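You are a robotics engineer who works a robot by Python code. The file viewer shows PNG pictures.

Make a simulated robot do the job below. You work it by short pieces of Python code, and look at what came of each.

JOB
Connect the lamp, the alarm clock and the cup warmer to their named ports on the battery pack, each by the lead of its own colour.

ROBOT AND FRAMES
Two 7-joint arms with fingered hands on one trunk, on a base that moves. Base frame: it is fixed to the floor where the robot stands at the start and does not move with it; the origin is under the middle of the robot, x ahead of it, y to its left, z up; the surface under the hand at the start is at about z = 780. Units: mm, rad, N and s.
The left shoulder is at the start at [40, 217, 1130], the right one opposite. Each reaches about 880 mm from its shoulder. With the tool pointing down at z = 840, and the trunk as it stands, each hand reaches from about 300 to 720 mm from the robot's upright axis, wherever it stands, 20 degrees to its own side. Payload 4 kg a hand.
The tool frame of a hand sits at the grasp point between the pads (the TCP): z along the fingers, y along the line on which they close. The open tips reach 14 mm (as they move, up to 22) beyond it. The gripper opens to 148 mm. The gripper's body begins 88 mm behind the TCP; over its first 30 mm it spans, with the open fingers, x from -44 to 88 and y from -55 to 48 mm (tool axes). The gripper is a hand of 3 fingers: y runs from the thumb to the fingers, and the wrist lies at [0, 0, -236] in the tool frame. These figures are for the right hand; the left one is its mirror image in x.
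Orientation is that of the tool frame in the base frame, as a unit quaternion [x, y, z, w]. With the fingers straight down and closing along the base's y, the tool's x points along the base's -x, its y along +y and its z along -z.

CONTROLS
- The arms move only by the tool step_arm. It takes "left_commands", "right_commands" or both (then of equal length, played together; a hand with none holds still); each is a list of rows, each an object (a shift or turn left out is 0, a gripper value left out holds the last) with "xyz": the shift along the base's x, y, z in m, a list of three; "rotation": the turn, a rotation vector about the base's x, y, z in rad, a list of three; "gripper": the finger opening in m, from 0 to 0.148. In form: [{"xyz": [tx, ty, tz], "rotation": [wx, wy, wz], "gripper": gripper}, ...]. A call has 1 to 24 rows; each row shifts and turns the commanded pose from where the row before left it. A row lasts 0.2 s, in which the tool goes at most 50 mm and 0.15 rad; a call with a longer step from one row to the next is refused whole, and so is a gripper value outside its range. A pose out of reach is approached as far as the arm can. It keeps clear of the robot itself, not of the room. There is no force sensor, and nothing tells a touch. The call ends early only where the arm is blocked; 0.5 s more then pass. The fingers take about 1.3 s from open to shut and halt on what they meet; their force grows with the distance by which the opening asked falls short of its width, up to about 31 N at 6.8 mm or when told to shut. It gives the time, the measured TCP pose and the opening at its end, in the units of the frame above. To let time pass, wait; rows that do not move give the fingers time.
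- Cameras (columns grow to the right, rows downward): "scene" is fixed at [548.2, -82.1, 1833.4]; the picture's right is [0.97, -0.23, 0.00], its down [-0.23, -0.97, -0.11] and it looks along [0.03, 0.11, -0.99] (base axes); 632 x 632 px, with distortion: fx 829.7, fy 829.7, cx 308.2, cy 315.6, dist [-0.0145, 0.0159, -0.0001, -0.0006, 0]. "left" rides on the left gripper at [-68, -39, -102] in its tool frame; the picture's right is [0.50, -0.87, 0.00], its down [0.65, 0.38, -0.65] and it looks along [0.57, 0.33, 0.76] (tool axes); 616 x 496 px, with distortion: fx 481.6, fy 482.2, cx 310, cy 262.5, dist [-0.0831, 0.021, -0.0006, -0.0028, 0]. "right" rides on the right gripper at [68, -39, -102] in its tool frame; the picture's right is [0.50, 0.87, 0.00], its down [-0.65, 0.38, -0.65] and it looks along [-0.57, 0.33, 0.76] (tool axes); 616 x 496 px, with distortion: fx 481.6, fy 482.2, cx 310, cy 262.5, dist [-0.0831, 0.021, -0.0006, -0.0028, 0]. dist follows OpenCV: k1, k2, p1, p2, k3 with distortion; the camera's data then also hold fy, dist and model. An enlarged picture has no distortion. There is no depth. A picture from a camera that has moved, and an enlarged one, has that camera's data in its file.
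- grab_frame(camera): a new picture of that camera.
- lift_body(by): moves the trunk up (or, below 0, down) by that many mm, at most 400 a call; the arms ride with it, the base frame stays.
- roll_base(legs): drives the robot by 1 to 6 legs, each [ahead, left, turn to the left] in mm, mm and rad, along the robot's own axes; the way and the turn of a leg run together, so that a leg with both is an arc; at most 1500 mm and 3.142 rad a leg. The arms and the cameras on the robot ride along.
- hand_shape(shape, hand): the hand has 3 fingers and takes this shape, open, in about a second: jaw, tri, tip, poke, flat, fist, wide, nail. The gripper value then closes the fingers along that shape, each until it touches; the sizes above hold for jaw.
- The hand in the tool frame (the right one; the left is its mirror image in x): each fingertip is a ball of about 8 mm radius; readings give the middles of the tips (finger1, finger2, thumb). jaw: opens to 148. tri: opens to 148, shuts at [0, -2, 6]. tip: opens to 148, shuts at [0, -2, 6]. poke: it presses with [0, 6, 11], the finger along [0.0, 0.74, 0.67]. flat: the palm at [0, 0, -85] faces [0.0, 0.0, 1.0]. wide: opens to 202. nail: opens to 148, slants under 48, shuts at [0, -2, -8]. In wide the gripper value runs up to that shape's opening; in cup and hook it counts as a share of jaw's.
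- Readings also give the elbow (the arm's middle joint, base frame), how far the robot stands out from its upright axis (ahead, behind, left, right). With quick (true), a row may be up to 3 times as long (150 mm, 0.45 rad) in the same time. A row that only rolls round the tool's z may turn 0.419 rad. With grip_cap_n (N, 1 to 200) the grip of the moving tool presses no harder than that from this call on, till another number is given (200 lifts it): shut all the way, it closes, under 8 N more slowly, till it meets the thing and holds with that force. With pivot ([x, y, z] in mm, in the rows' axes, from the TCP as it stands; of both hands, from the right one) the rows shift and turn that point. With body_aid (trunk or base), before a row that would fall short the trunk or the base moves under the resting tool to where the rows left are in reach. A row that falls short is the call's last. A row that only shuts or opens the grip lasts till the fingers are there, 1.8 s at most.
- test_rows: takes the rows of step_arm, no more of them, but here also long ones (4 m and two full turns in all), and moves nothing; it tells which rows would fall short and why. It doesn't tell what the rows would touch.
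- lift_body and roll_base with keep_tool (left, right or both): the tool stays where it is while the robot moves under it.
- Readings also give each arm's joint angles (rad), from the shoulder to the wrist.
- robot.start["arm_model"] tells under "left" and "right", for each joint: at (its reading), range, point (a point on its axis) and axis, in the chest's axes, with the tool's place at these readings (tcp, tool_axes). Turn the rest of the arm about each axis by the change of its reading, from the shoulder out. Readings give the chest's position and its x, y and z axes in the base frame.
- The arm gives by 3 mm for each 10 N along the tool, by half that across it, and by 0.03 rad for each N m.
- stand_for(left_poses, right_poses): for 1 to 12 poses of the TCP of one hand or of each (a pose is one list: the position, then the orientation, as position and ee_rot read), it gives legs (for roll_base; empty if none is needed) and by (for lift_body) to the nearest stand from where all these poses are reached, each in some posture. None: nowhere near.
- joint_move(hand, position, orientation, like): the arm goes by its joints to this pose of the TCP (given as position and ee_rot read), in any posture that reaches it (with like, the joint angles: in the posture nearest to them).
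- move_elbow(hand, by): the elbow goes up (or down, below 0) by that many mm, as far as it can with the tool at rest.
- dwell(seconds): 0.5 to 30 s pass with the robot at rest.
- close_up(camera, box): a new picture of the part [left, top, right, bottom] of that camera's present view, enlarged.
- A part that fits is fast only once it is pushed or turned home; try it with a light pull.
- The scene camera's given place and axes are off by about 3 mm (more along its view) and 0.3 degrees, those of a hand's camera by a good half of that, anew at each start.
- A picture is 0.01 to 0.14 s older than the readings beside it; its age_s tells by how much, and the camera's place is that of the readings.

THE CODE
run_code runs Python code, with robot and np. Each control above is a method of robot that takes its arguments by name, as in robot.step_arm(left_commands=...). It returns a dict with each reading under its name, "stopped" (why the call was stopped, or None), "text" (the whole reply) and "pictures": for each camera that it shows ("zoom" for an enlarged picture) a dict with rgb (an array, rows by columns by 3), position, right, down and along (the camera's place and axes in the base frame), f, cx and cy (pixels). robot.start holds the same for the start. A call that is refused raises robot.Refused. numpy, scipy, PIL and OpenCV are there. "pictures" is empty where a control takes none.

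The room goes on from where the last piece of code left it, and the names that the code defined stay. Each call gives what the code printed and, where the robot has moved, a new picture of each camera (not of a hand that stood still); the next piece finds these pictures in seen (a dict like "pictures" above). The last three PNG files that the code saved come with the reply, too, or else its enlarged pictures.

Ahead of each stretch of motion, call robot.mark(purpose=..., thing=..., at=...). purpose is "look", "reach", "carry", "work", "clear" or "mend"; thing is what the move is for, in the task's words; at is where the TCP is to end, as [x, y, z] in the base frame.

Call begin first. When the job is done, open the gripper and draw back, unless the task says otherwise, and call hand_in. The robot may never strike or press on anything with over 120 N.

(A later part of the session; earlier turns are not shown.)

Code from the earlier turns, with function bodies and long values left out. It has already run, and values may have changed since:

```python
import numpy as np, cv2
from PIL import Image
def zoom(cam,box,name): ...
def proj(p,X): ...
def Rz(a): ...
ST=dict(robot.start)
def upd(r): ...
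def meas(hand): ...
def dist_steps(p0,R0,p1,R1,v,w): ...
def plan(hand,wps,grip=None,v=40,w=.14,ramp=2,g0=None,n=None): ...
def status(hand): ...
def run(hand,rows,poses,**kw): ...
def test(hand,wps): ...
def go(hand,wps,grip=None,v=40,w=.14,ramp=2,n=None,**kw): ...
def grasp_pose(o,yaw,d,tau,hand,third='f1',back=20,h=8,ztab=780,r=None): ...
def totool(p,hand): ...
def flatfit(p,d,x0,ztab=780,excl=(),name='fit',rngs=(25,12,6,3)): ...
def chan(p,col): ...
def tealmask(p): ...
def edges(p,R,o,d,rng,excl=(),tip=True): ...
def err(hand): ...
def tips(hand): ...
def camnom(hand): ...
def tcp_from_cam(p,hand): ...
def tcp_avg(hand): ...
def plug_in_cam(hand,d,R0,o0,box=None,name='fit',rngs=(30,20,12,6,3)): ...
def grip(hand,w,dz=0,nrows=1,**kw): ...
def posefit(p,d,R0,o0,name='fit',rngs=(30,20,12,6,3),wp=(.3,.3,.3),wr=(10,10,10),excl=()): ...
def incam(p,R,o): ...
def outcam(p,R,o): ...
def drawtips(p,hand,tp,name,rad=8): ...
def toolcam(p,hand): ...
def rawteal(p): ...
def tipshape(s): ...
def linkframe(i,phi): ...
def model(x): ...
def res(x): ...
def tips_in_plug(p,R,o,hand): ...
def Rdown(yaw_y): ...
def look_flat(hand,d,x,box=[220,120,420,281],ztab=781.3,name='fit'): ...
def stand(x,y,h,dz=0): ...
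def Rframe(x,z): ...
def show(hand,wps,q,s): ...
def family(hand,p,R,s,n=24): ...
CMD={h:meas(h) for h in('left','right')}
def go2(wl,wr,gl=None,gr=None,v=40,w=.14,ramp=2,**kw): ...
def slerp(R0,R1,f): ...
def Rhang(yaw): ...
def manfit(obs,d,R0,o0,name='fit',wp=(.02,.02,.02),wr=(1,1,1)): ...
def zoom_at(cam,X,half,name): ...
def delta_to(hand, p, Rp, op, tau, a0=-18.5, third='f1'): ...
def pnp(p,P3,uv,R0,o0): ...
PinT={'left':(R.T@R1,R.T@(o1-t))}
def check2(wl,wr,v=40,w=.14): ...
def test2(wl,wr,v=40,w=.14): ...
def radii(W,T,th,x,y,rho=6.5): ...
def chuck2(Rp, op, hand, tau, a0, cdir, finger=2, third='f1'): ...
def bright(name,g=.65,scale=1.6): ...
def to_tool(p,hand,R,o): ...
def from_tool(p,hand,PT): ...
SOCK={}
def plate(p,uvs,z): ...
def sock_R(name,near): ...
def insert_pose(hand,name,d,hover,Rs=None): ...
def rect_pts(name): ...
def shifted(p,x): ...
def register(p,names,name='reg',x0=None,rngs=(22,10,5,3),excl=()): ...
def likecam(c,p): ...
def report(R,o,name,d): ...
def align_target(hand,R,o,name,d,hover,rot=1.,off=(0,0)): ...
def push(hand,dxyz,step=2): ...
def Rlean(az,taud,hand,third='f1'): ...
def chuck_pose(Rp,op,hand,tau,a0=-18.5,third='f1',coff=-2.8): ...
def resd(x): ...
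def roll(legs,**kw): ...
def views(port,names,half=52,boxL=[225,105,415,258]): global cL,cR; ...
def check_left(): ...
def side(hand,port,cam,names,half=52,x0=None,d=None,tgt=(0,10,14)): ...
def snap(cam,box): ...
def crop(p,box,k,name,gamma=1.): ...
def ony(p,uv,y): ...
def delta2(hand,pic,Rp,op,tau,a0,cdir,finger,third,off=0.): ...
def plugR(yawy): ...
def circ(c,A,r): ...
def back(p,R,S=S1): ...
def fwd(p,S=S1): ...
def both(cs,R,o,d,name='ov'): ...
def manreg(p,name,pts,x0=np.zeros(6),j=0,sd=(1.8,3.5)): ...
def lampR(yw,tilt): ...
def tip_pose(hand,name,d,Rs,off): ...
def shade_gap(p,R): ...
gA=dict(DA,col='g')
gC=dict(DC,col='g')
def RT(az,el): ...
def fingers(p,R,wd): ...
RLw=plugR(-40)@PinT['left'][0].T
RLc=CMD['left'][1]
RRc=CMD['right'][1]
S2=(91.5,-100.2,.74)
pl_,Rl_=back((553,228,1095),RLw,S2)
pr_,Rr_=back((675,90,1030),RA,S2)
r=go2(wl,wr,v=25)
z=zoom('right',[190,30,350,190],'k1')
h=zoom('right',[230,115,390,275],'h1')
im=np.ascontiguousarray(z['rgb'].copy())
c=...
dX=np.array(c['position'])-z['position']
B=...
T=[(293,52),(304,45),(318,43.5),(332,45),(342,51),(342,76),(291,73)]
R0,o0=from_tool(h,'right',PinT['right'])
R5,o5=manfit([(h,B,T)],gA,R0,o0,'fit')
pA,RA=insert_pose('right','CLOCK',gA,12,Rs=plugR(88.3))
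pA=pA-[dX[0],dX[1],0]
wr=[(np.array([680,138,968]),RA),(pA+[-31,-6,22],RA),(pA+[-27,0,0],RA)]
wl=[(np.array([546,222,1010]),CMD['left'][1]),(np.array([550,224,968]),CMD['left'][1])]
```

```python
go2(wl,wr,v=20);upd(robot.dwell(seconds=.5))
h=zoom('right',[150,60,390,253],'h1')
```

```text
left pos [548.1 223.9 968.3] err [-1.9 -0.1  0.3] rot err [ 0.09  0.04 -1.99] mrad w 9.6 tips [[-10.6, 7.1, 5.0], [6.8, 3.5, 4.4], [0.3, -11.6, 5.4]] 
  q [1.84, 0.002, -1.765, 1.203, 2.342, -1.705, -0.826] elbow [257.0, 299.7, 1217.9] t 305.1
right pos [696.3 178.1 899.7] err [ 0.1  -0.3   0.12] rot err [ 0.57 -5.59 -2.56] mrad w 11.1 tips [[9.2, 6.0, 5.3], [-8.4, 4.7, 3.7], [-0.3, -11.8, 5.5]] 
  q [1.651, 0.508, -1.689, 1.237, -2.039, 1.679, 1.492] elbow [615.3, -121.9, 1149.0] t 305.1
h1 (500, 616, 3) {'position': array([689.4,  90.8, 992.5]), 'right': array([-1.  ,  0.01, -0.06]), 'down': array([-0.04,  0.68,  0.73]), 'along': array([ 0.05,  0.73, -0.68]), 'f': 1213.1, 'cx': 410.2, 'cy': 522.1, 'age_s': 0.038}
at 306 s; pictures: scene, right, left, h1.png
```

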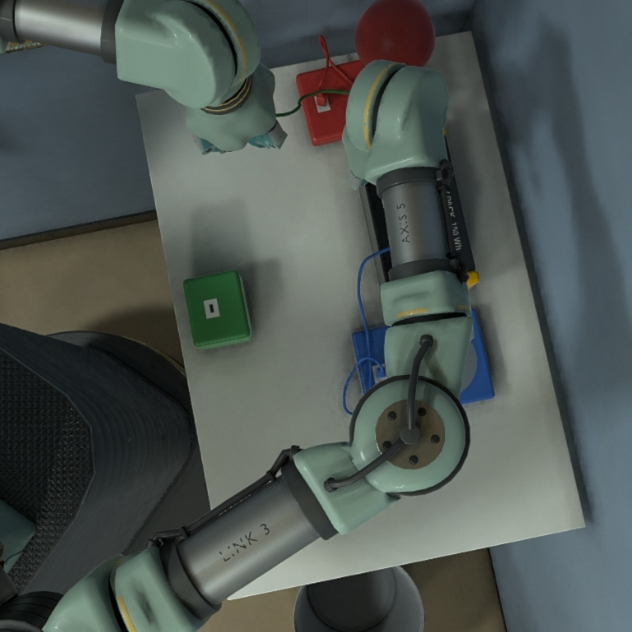

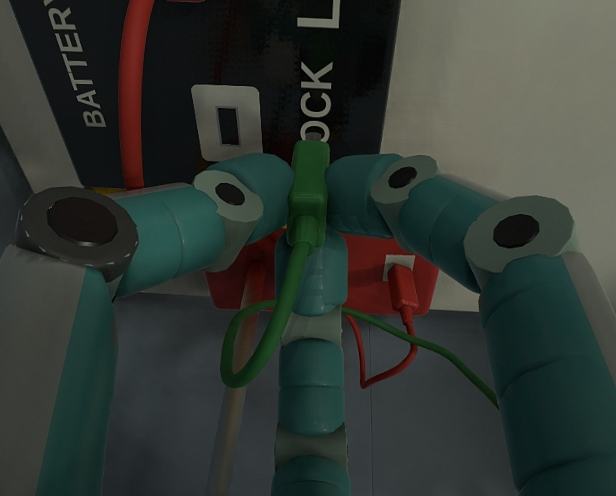

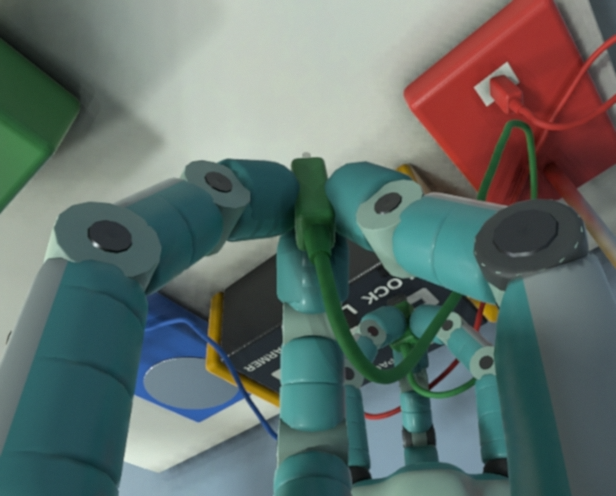

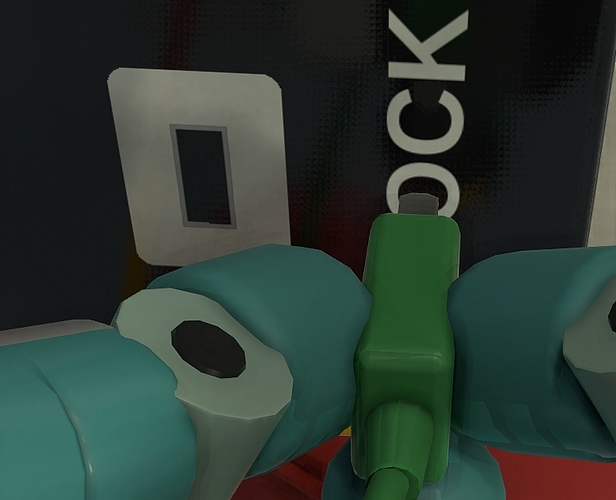

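```python
c=register(h,['CLOCK'],'r1',x0=[1.5,6,-3,0,0,0],rngs=(30,14,6,3))
hl=zoom('left',[360,275,470,364],'hl')
R0,o0=from_tool(c,'right',PinT['right']);report(R0,o0,'CLOCK',gA)
```

```text
reg [ 1.66  4.31 -3.62  0.48 -0.59  0.63] n 58 med 0.2662894887777748
hl (500, 616, 3) {'position': array([ 482.6,  272. , 1064.3]), 'right': array([0.66, 0.75, 0.08]), 'down': array([ 0.51, -0.52,  0.69]), 'along': array([ 0.56, -0.41, -0.72]), 'f': 2635.6, 'cx': -274.3, 'cy': -66.0, 'age_s': 0.043}
tip - socket [-27.47  -0.04   8.68] rot needed deg [-0.1   0.24  0.11]
at 306 s; pictures: r1.png, hl.png
```

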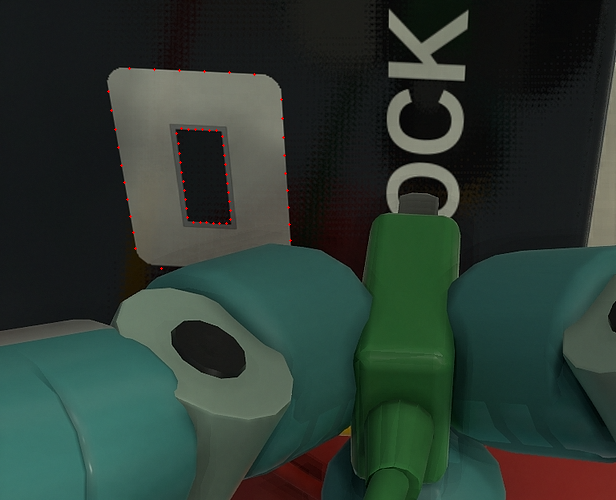

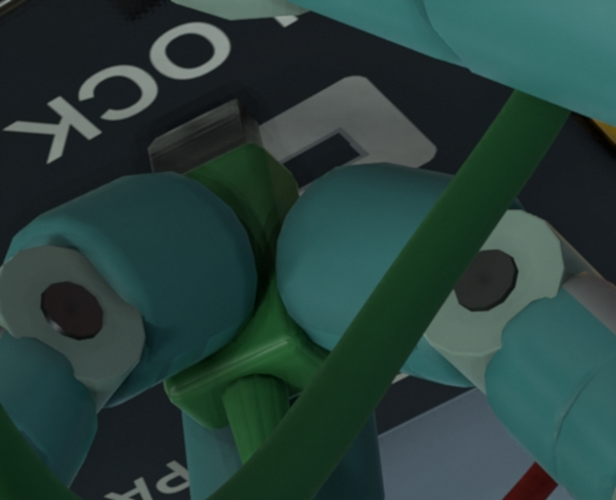

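```python
cl=manreg(hl,'CLOCK',[(268,121),(300,101.5),(333,81),(378,86),(402,113),(428,141),(421,168)],x0=[0,2,0,0,0,0],sd=(2,2))
p,Rn,Re,oe=align_target('right',R0,o0,'CLOCK',gA,3.5,rot=0);p0=CMD['right'][0]
go('right',[(np.array([p0[0]+10,p[1],p[2]+1.5]),None),(p,None)],v=6,ramp=1);upd(robot.dwell(seconds=.5))
h=zoom('right',[220,70,400,250],'h1');hl=zoom('left',[360,275,470,364],'hl')
c=register(h,['CLOCK'],None,x0=[1.6,4.5,-3.6,.4,-.5,.5],rngs=(20,10,5,3),excl=[np.array([(285,180),(385,180),(400,500),(240,500)])])
both([likecam(cl,hl),c],Re,oe,gA)
```

```text
manreg [ 3.33 -0.15 -1.46 -0.26  1.44  0.6 ] 2.846587909292334
right pos [723.8 178.3 894.1] err [ 0.13 -0.14 -0.3 ] rot err [-0.43 -3.86 -2.49] mrad w 9.5 tips [[8.1, 5.5, 4.7], [-8.2, 4.7, 4.2], [-0.3, -11.8, 5.5]] 
  q [1.639, 0.482, -1.696, 1.096, -2.016, 1.667, 1.379] elbow [612.6, -114.9, 1144.2] t 307.4
h1 (500, 616, 3) {'position': array([715.8,  90.1, 986.7]), 'right': array([-1.  ,  0.01, -0.06]), 'down': array([-0.04,  0.68,  0.73]), 'along': array([ 0.05,  0.73, -0.68]), 'f': 1317.2, 'cx': 306.9, 'cy': 534.5, 'age_s': 0.029}
hl (500, 616, 3) {'position': array([ 482.6,  272. , 1064.4]), 'right': array([0.66, 0.75, 0.08]), 'down': array([ 0.51, -0.52,  0.69]), 'along': array([ 0.56, -0.41, -0.72]), 'f': 2635.6, 'cx': -274.3, 'cy': -66.0, 'age_s': 0.034}
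reg [ 2.61  5.4  -3.68 -0.07 -0.74 -0.03] n 36 med 0.2508248064245807
at 308 s; pictures: scene, right, h1.png, hl.png, ov.png
```

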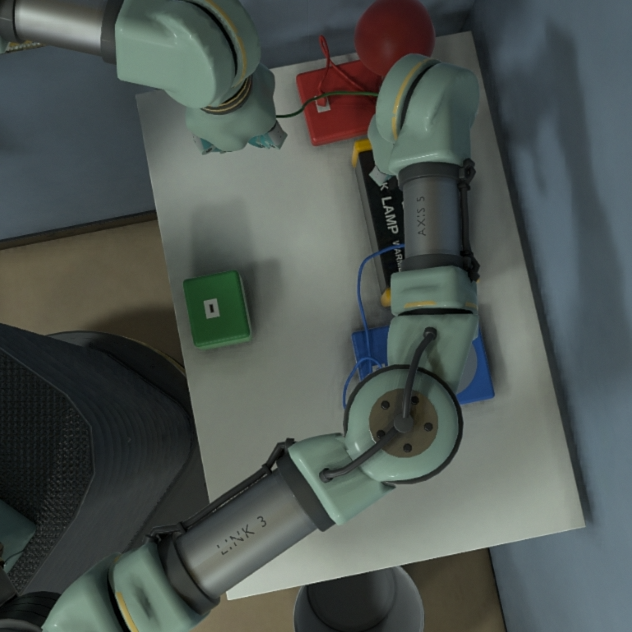

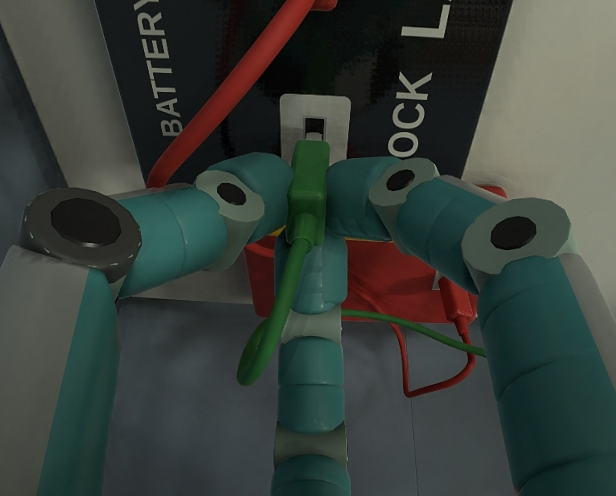

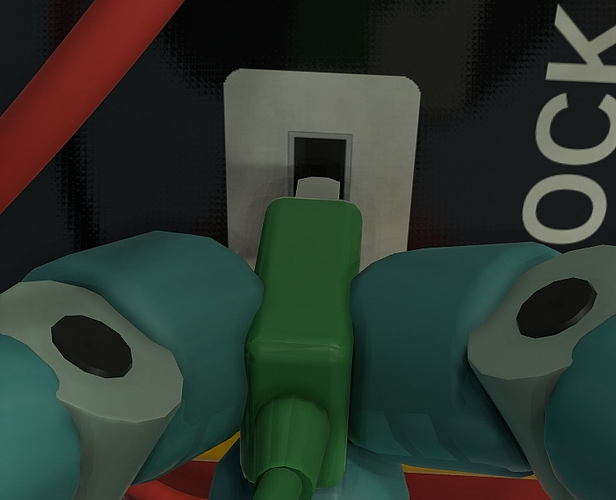

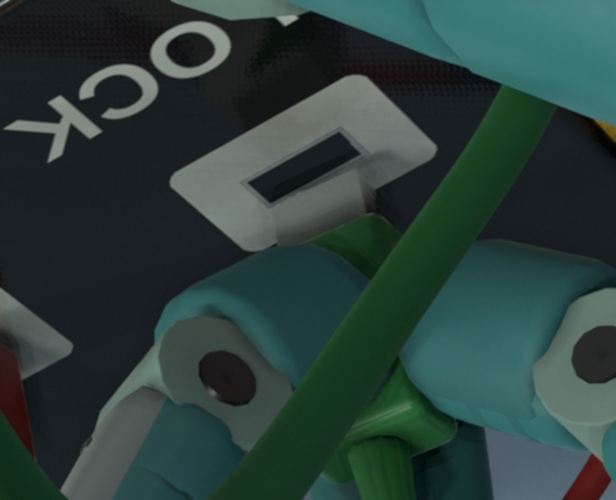

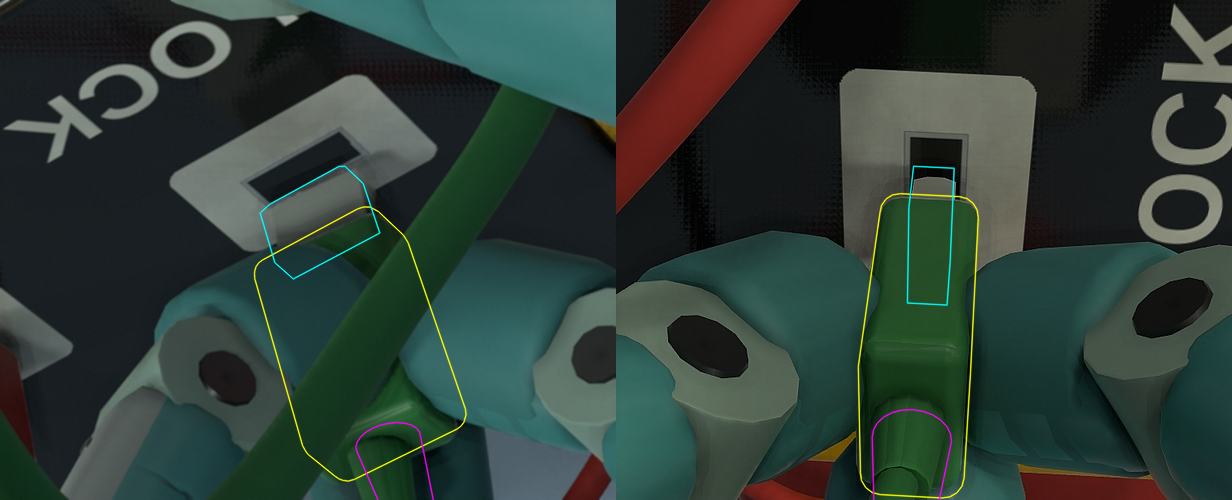

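```python
cl=register(hl,['CLOCK'],'r1',x0=np.array(list(np.array(cl['position'])-hl['position'])+[0,1,.5]),rngs=(8,5,3),excl=[np.array([(270,207),(360,168),(616,60),(616,500),(200,500)])])
Bl=[(372,213),(380,215),(398,233),(340,227),(312,241),(453,420),(455,432),(440,443),(420,452)]
Tl=[(275,208),(279,243),(375,198),(376,208)]
B2=[(267,207),(275,199),(290,197.5),(320,199),(348,201),(358,207),(361,220),(360,260),(261,240),(255,275),(246,345),(244,400),(242,460),(353,350),(349,420),(345,472),(336,486),(320,488)]
T2=[(298,183),(308,178),(320,177),(331,178),(340,183),(340,198),(296,195)]
R,o=manfit([(cl,Bl,Tl),(c,B2,T2)],gA,Re,oe,'fit');report(R,o,'CLOCK',gA)
```

```text
reg [ 1.87  0.42  0.56 -1.17  4.06  1.07] n 53 med 0.7820465427506211
o [725.67 177.57 868.49] axis [-0.    0.09 -1.  ] c [ 1.   -0.04 -0.01] yaw c deg -2.0 rms 1.71 sd [0.09 0.07 0.08 1.3  0.4  0.53]
tip - socket [-0.18  1.21  4.33] rot needed deg [-5.11 -0.13  0.33]
at 308 s; pictures: r1.png, fit.png
```

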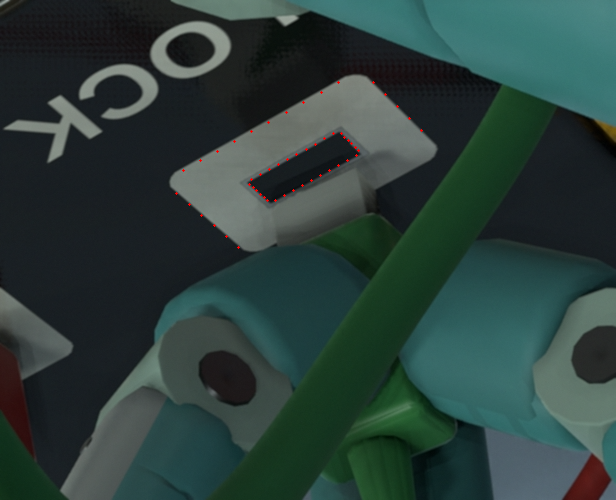

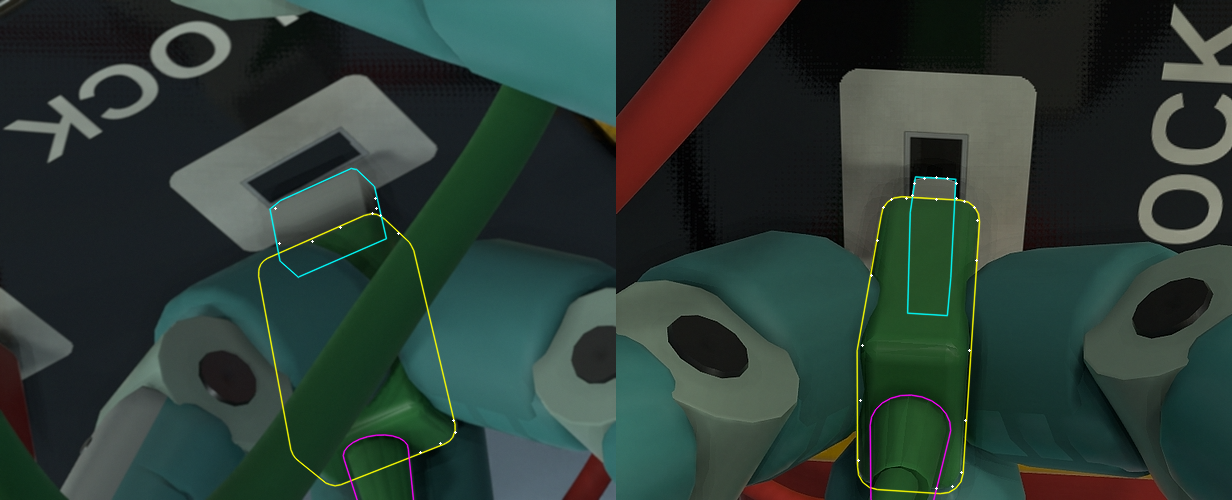

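```python
PinT['right']=to_tool(c,'right',R,o)
p,Rn,Re,oe=align_target('right',R,o,'CLOCK',gA,2,rot=.85);print(p-CMD['right'][0])
go('right',[(p,Rn)],v=3,w=.03,ramp=0);upd(robot.dwell(seconds=.5))
h=zoom('right',[220,70,400,250],'h1');hl=zoom('left',[360,275,470,364],'hl')
c=register(h,['CLOCK'],None,x0=[2,5,-3.6,.2,-.6,.3],rngs=(20,10,5,3),excl=[np.array([(285,172),(385,172),(400,500),(240,500)])])
both([likecam(cl,hl),c],Re,oe,gA)
R1,o1=from_tool(c,'right',PinT['right']);report(R1,o1,'CLOCK',gA)
```

```text
[ 0.11  1.43 -2.44]
right pos [723.6 179.8 892.2] err [-0.18 -0.07  0.24] rot err [ 6.04 -2.76  0.51] mrad w 9.5 tips [[8.1, 5.5, 4.7], [-8.2, 4.7, 4.2], [-0.3, -11.8, 5.5]] 
  q [1.653, 0.417, -1.744, 1.004, -2.014, 1.73, 1.311] elbow [604.1, -92.9, 1150.1] t 308.9
h1 (500, 616, 3) {'position': array([717.5,  98.6, 991.5]), 'right': array([-1.  ,  0.  , -0.06]), 'down': array([-0.04,  0.73,  0.68]), 'along': array([ 0.04,  0.68, -0.73]), 'f': 1317.2, 'cx': 306.9, 'cy': 534.5, 'age_s': 0.028}
hl (500, 616, 3) {'position': array([ 482.7,  271.9, 1064.4]), 'right': array([0.66, 0.75, 0.08]), 'down': array([ 0.51, -0.52,  0.69]), 'along': array([ 0.56, -0.41, -0.72]), 'f': 2635.6, 'cx': -274.3, 'cy': -66.0, 'age_s': 0.032}
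reg [ 1.62  4.67 -4.4   0.07 -0.61  0.08] n 28 med 0.24420268266610692
tip - socket [-0.1  -0.12  2.74] rot needed deg [-0.97 -0.21  0.02]
at 309 s; pictures: scene, right, h1.png, hl.png, ov.png
```

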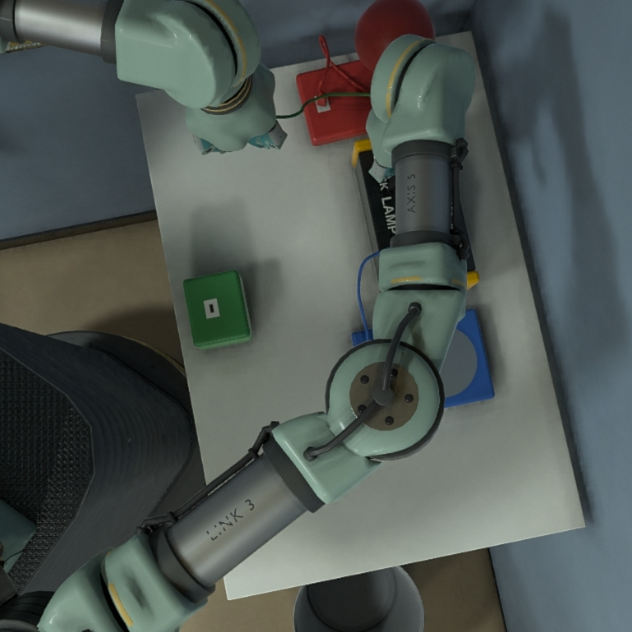

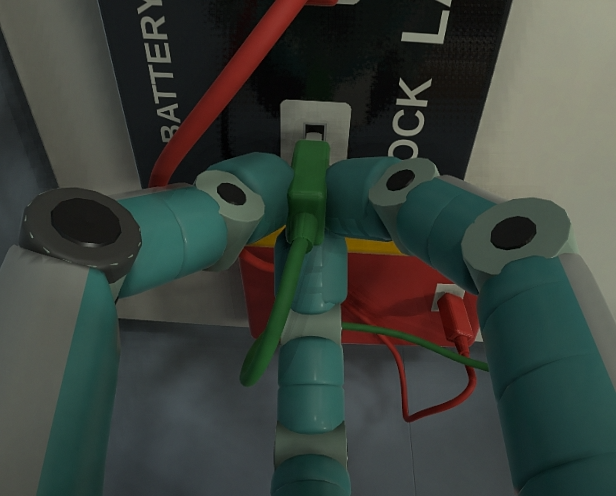

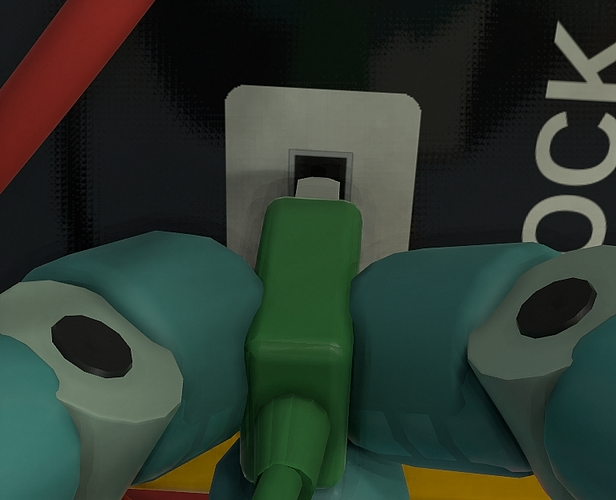

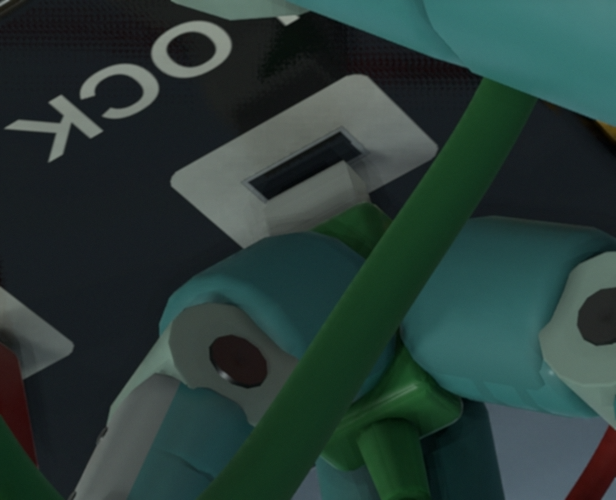

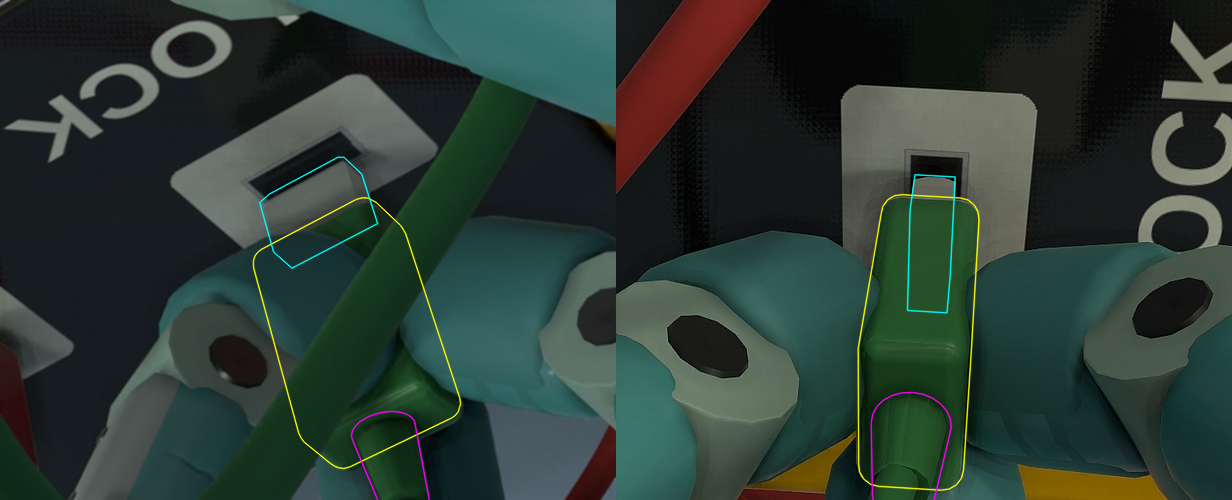

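```python
robot.mark(purpose='work',thing='press green large plug into the CLOCK port',at=[float(x) for x in CMD['right'][0]+[0,0,-12]])
p=CMD['right'][0]
go('right',[(p+[0,0,-9],None)],v=1.8,ramp=0)
hl=zoom('left',[360,265,470,354],'hl');h=zoom('right',[230,95,390,255],'h1')
```

```text
right pos [724.5 179.2 885.5] err [ 0.72 -0.67  2.54] rot err [ 6.11 -2.76 -1.22] mrad w 9.9 tips [[8.1, 5.5, 4.7], [-8.2, 4.7, 4.2], [-0.3, -11.8, 5.5]] 
  q [1.641, 0.417, -1.742, 1.0, -2.016, 1.717, 1.316] elbow [606.6, -93.3, 1141.8] t 310.7
hl (500, 616, 3) {'position': array([ 482.3,  271.8, 1064.6]), 'right': array([0.66, 0.75, 0.08]), 'down': array([ 0.51, -0.52,  0.69]), 'along': array([ 0.56, -0.41, -0.72]), 'f': 2639.8, 'cx': -274.7, 'cy': -10.9, 'age_s': 0.037}
h1 (500, 616, 3) {'position': array([719.2,  97.9, 985.1]), 'right': array([-1.  ,  0.  , -0.06]), 'down': array([-0.04,  0.73,  0.68]), 'along': array([ 0.04,  0.68, -0.73]), 'f': 1489.3, 'cx': 307.1, 'cy': 523.7, 'age_s': 0.033}
at 311 s; pictures: scene, right, hl.png, h1.png
```

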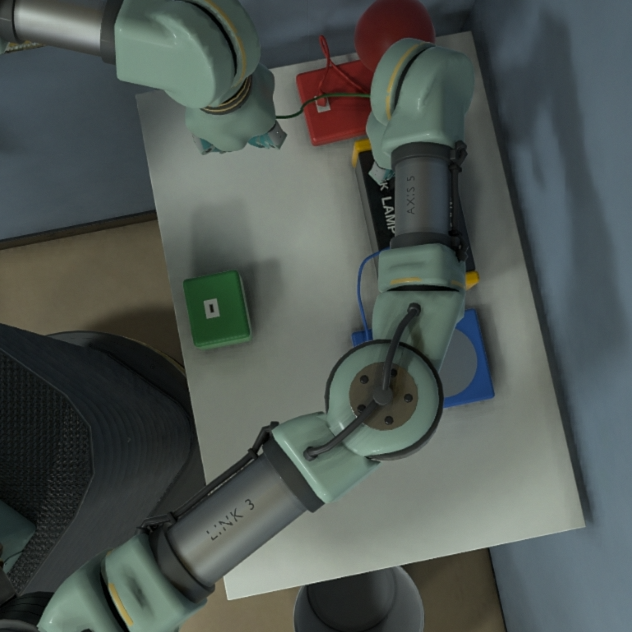

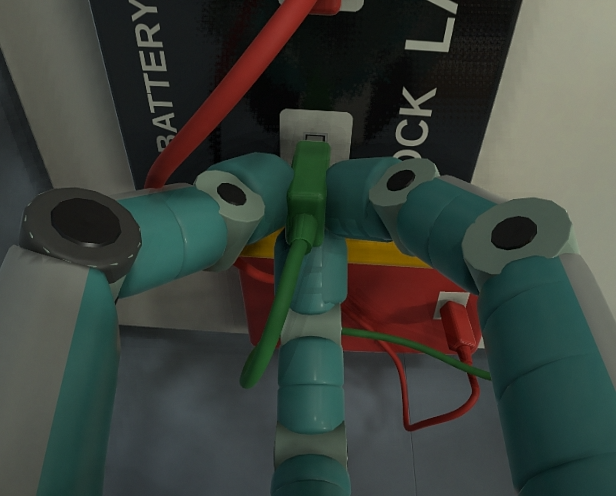

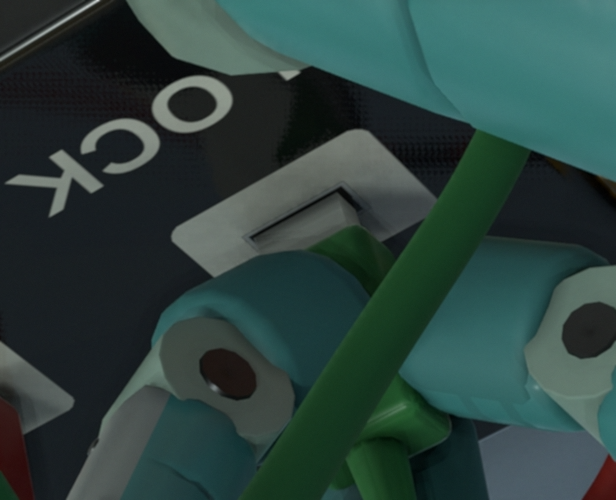

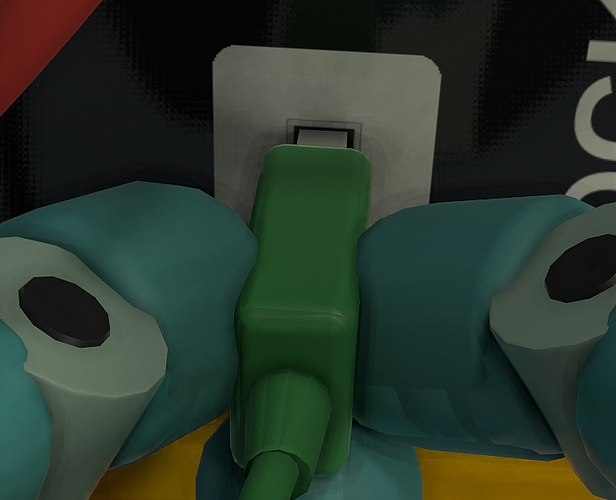

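```python
p=CMD['right'][0]
go('right',[(p+[0,0,-9],None)],v=1.6,ramp=0,grip=0,grip_cap_n=18)
hl=zoom('left',[360,265,470,354],'hl');h=zoom('right',[230,95,390,255],'h1')
both([likecam(cl,hl)],plugR(88.3),SOCK['CLOCK'],gA)
```

```text
right pos [723.8 180.7 878.6] err [0.02 0.83 4.64] rot err [ 6.11 -2.76 -1.22] mrad w 10.0 tips [[6.1, 5.8, 4.7], [-6.8, 4.8, 2.9], [0.4, -11.5, 4.8]] 
  q [1.625, 0.414, -1.74, 0.991, -2.018, 1.705, 1.319] elbow [605.9, -88.6, 1138.6] t 312.3
hl (500, 616, 3) {'position': array([ 482.2,  272. , 1064.4]), 'right': array([0.66, 0.75, 0.08]), 'down': array([ 0.51, -0.52,  0.69]), 'along': array([ 0.56, -0.41, -0.72]), 'f': 2639.8, 'cx': -274.7, 'cy': -10.9, 'age_s': 0.019}
h1 (500, 616, 3) {'position': array([717.4,  99.3, 976.4]), 'right': array([-1.  ,  0.  , -0.06]), 'down': array([-0.04,  0.73,  0.68]), 'along': array([ 0.04,  0.68, -0.73]), 'f': 1489.3, 'cx': 307.1, 'cy': 523.7, 'age_s': 0.015}
at 312 s; pictures: scene, right, hl.png, h1.png, ov.png
```

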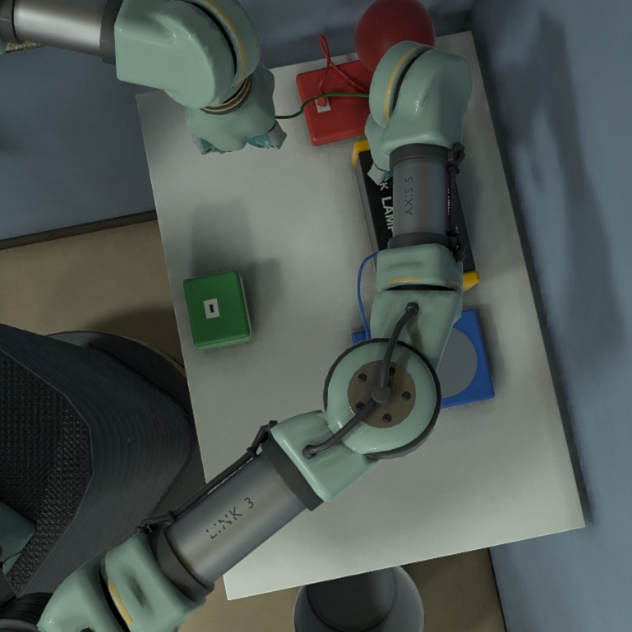

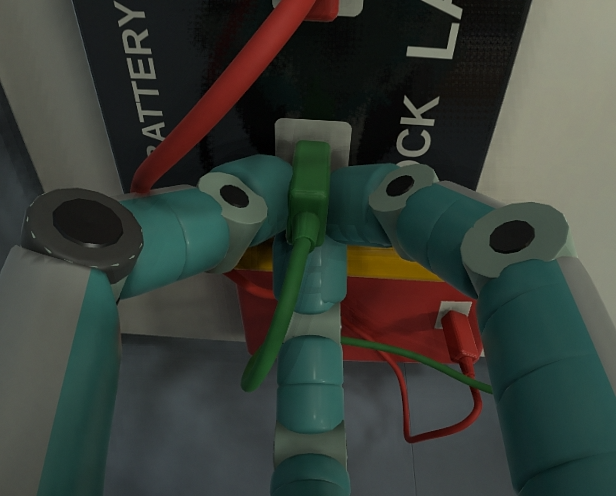

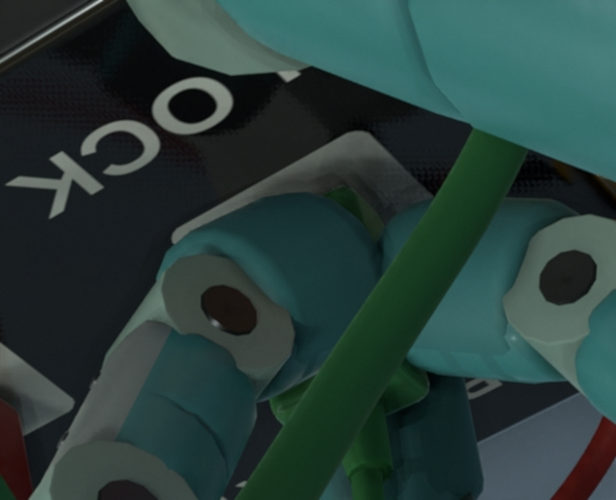

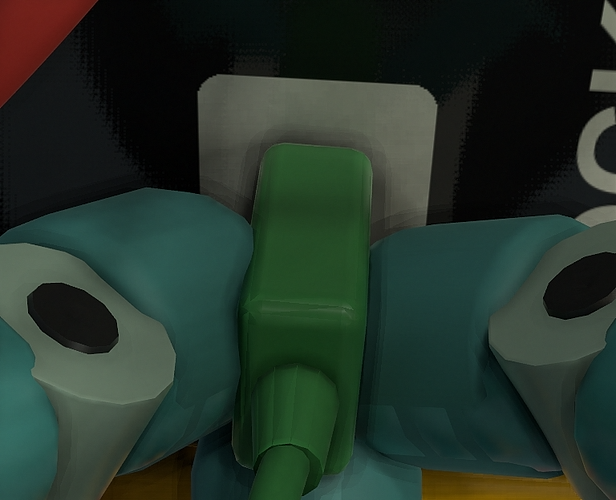

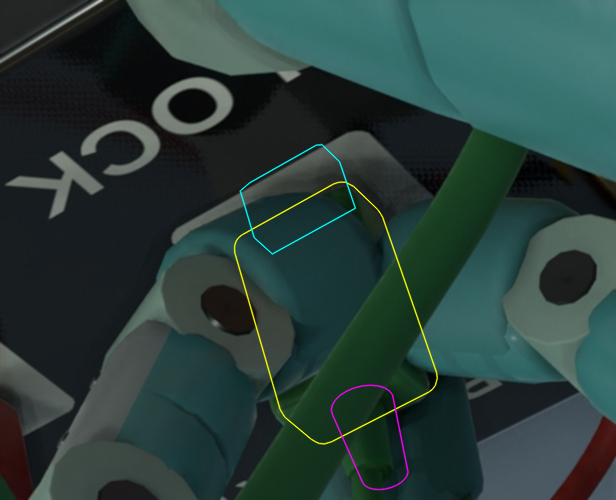

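```python
a0=hl;b0_=h
push('right',np.array([0,0,-2.5]),step=1.25)
a1=robot.close_up(camera='left',box=[360,265,470,354])['pictures']['zoom'];b1=robot.close_up(camera='right',box=[230,95,390,255])['pictures']['zoom']
robot.mark(purpose='work',thing='light pull on green large plug',at=[float(x) for x in CMD['right'][0]+[0,0,8.8]])
push('right',np.array([0,0,8.8]),step=2.2)
a2=robot.close_up(camera='left',box=[360,265,470,354])['pictures']['zoom'];b2=robot.close_up(camera='right',box=[230,95,390,255])['pictures']['zoom']
Image.fromarray(np.vstack([np.hstack([x['rgb'][110:460,170:470] for x in(a0,a1,a2)]),np.hstack([x['rgb'][50:300,170:470] for x in(b0_,b1,b2)])])).save('cmp.png')
```

```text
right pos [723.8 181.1 878.2] err [0.02 1.23 6.74] rot err [ 6.11 -2.76 -1.22] mrad w 10.0 tips [[6.2, 6.5, 4.5], [-6.8, 4.8, 2.9], [0.4, -11.5, 4.8]] 
  q [1.625, 0.412, -1.74, 0.99, -2.018, 1.703, 1.318] elbow [606.8, -88.7, 1141.4] t 313.0
right pos [723.6 181.  878.9] err [-0.18  1.13 -1.36] rot err [ 2.37 -0.31 -1.29] mrad w 9.6 tips [[6.2, 6.5, 4.5], [-6.9, 3.1, 2.5], [0.1, -12.2, 5.4]] 
  q [1.63, 0.415, -1.742, 1.002, -2.018, 1.709, 1.323] elbow [604.4, -91.6, 1140.3] t 314.2
at 314 s; pictures: scene, cmp.png
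```

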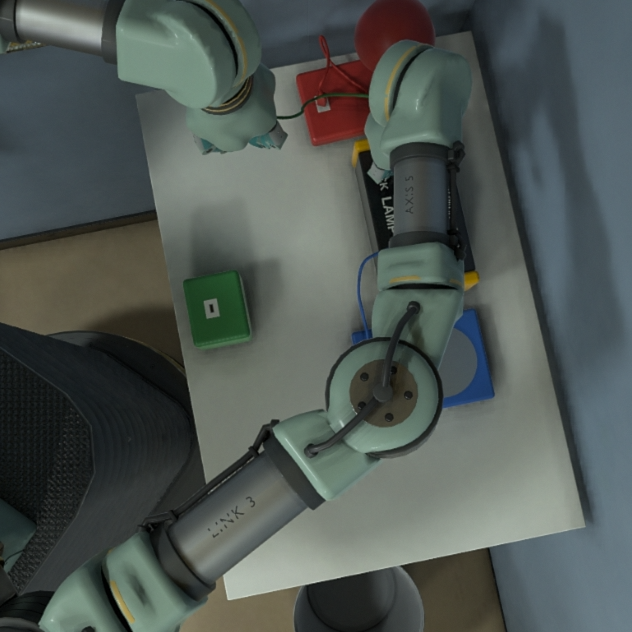

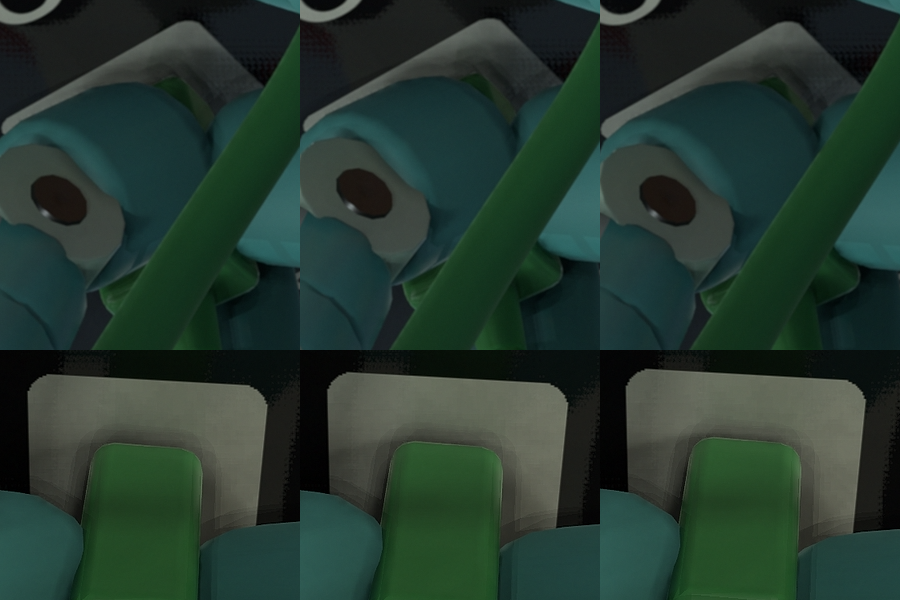

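```python
p,Rr=CMD['right']
robot.mark(purpose='clear',thing='green large plug',at=[650.,-40.,1000.])
grip('right',32,dz=-1.3)
go('right',[(p+[-2,-4,32],None),(p+[-10,-16,88],None)],v=16,ramp=1)
pC,RC=insert_pose('left','clock',gC,12,Rs=plugR(-92))
def camat(hand,p,R):
    c,A=camnom(hand);q=dict(robot.start['pictures'][hand]);q['position']=p+R@c;AA=A@R.T;q['right'],q['down'],q['along']=AA;return q
for yw in(40,55,70):
    Ro=Rz(np.radians(yw))@Rr
    for P in[(650,-40,990),(640,-30,960),(660,0,980)]:
        print(yw,P,proj(camat('right',np.array(P,float),Ro),SOCK['clock'])[0],camat('right',np.array(P,float),Ro)['position'])
```

```text
right pos [723.7 180.5 879.8] err [-0.08  0.63  0.84] rot err [ 2.44 -0.24 -4.02] mrad w 33.0 tips [[22.0, 13.0, 6.3], [-21.1, 12.3, 5.5], [-0.3, -25.1, 5.5]] 
  q [1.63, 0.415, -1.742, 1.0, -2.018, 1.707, 1.321] elbow [604.0, -93.0, 1142.2] t 315.2
right pos [714.6 164.2 967.8] err [ 0.82  0.33 -0.46] rot err [ 2.44 -0.24 -4.02] mrad w 32.6 tips [[21.1, 12.8, 5.4], [-20.3, 11.8, 5.7], [-0.1, -24.1, 6.0]] 
  q [1.799, 0.466, -1.763, 1.1, -1.993, 1.859, 1.292] elbow [609.5, -113.3, 1201.1] t 317.3
40 (650, -40, 990) [422.19 315.78] [ 698.16 -106.19 1089.24]
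40 (640, -30, 960) [428.3  334.61] [ 688.16  -96.19 1059.24]
40 (660, 0, 980) [474.71 305.93] [ 708.16  -66.19 1079.24]
55 (650, -40, 990) [351.02 324.29] [ 713.65  -91.47 1089.24]
55 (640, -30, 960) [355.67 343.7 ] [ 703.65  -81.47 1059.24]
55 (660, 0, 980) [402.92 323.92] [ 723.65  -51.47 1079.24]
70 (650, -40, 990) [280.71 320.45] [ 724.8   -73.25 1089.24]
70 (640, -30, 960) [283.96 340.63] [ 714.8   -63.25 1059.24]
70 (660, 0, 980) [331.95 329.02] [ 734.8   -33.25 1079.24]
at 317 s; pictures: scene, right
```

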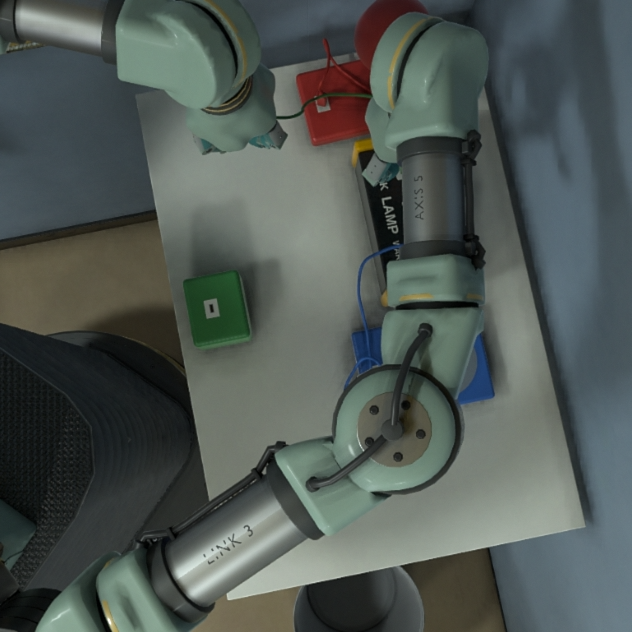

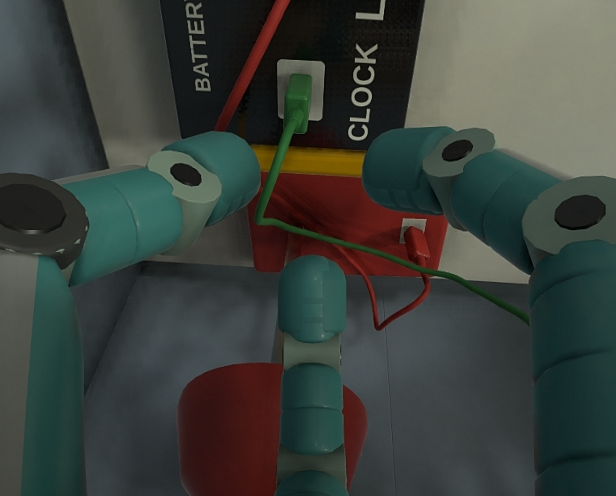

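```python
Ro=Rz(np.radians(42))@Rr
pC,RC=insert_pose('left','clock',gC,14,Rs=plugR(-92));pC=pC+[-1.5,-2,0];R0=CMD['left'][1]
wr=[(np.array([695,80,990]),slerp(Rr,Ro,.35)),(np.array([645,-35,975]),Ro)]
wl=[(np.array([520,150,958]),slerp(R0,RC,.45)),(pC+[4,6,30],RC),(pC,RC)]
check2(wl,wr,v=20);ok=test2(wl,wr,v=20)
robot.mark(purpose='carry',thing='green small plug to the alarm clock socket',at=[float(x) for x in pC])
if ok:
    go2(wl,wr,gr=75,v=20);upd(robot.dwell(seconds=.5))
    hb=zoom('left',[220,80,400,255],'h1');hr=zoom_at('right',SOCK['clock']+[0,0,22],55,'hr')
```

```text
rows 14 tcp dist [174. 175. 178. 181. 184. 188. 195. 199. 203. 207. 211. 215. 220. 225. 227.] 
min arm gap 174.46668604049424 max left elbow y 301.8761874122339 ik err [0. 0.] margins [0.35 0.59]
['every row is in reach']
left pos [459.5  55.6 882.5] err [ 1.2  -0.24  0.04] rot err [-2.9   1.9  -4.49] mrad w 8.5 tips [[-10.6, 5.6, 4.4], [5.7, 3.6, 4.4], [-0.2, -10.7, 4.5]] 
  q [1.642, -0.044, -1.667, 1.77, 2.068, -1.639, -1.121] elbow [273.4, 290.1, 1146.6] t 320.6
right pos [644.3 -35.  977.6] err [-0.7  0.   2.6] rot err [ 0.88 -4.84 -2.2 ] mrad w 73.8 tips [[38.4, 22.0, 6.3], [-39.0, 22.9, 6.4], [0.0, -45.0, 5.8]] 
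  q [1.967, 1.056, -1.806, 1.948, -1.976, 1.868, 0.808] elbow [615.6, -329.8, 1199.9] t 320.6
h1 (500, 616, 3) {'position': array([456.3, 138.1, 980.6]), 'right': array([ 0.99, -0.06,  0.08]), 'down': array([-0.1 , -0.72,  0.69]), 'along': array([ 0.01, -0.7 , -0.72]), 'f': 1357.8, 'cx': 306.9, 'cy': 521.7, 'age_s': 0.02}
at 321 s; pictures: scene, right, left, h1.png, hr.png
```

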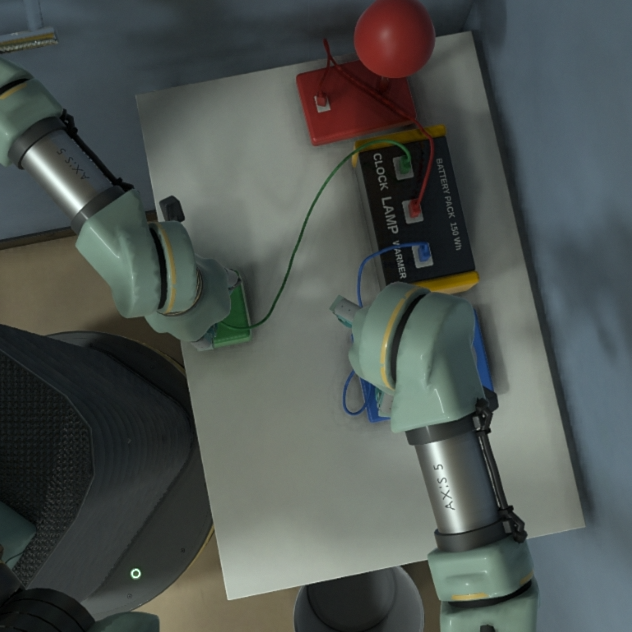

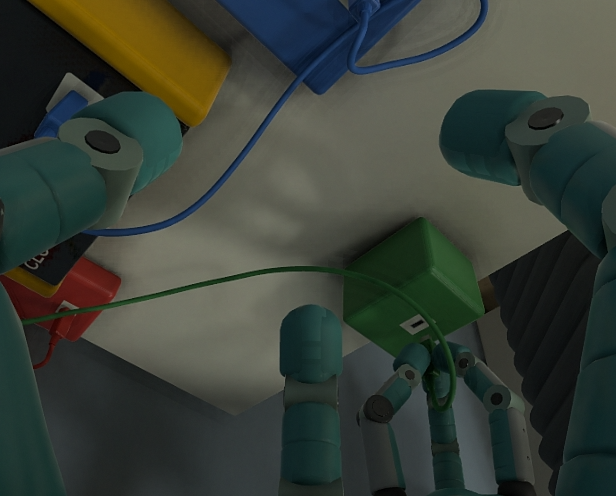

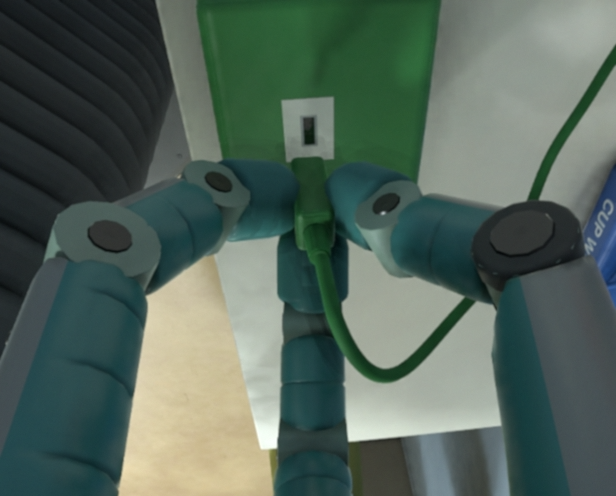

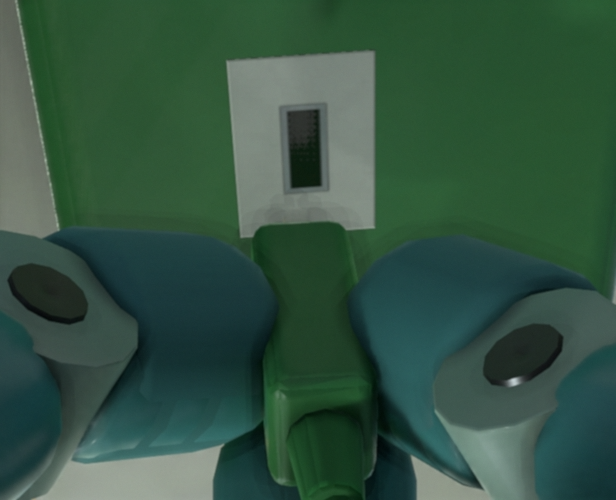

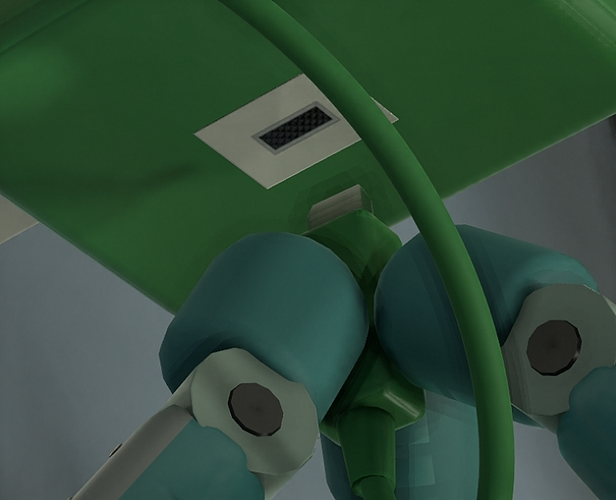

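```python
cb=register(hb,['clock'],'r1');cr=register(hr,['clock'],'r2',excl=[np.array([(285,60),(320,55),(410,130),(375,160)])])
R0,o0=from_tool(cb,'left',PinT['left']);report(R0,o0,'clock',gC)
Bb=[(253,238),(260,227),(272,225),(300,224),(330,222.5),(343,227),(350,242),(358,285),(377,380),(378,420),(376,460),(371,478),(280,485),(269,472),(264,425),(264,378),(253,255)]
Br=[(356,210),(365,210),(385,225),(400,238),(330,221),(305,232),(424,400),(425,412),(412,422),(400,427),(320,430),(335,443)]
Tr=[(356,185),(362,187),(370,200),(373,210),(335,195),(312,206),(308,220)]
R,o=manfit([(cb,Bb,[]),(cr,Br,Tr)],gC,R0,o0,'fit');report(R,o,'clock',gC)
```

```text
reg [-1.13  1.17 -0.39  0.82  0.35 -2.  ] n 60 med 0.26060867134880683
reg [ 1.   -0.14 -0.16  0.9  -1.26 -0.16] n 53 med 0.49465090138618883
tip - socket [-2.39 -2.24 14.05] rot needed deg [-0.01 -0.24  0.28]
o [458.76  59.09 859.42] axis [-0.01 -0.01 -1.  ] c [-1.    0.07  0.01] yaw c deg 176.0 rms 0.97 sd [0.06 0.06 0.07 1.21 0.4  0.49]
tip - socket [-2.34 -3.59 12.45] rot needed deg [ 0.81 -0.45  1.95]
at 321 s; pictures: r1.png, r2.png, fit.png
```

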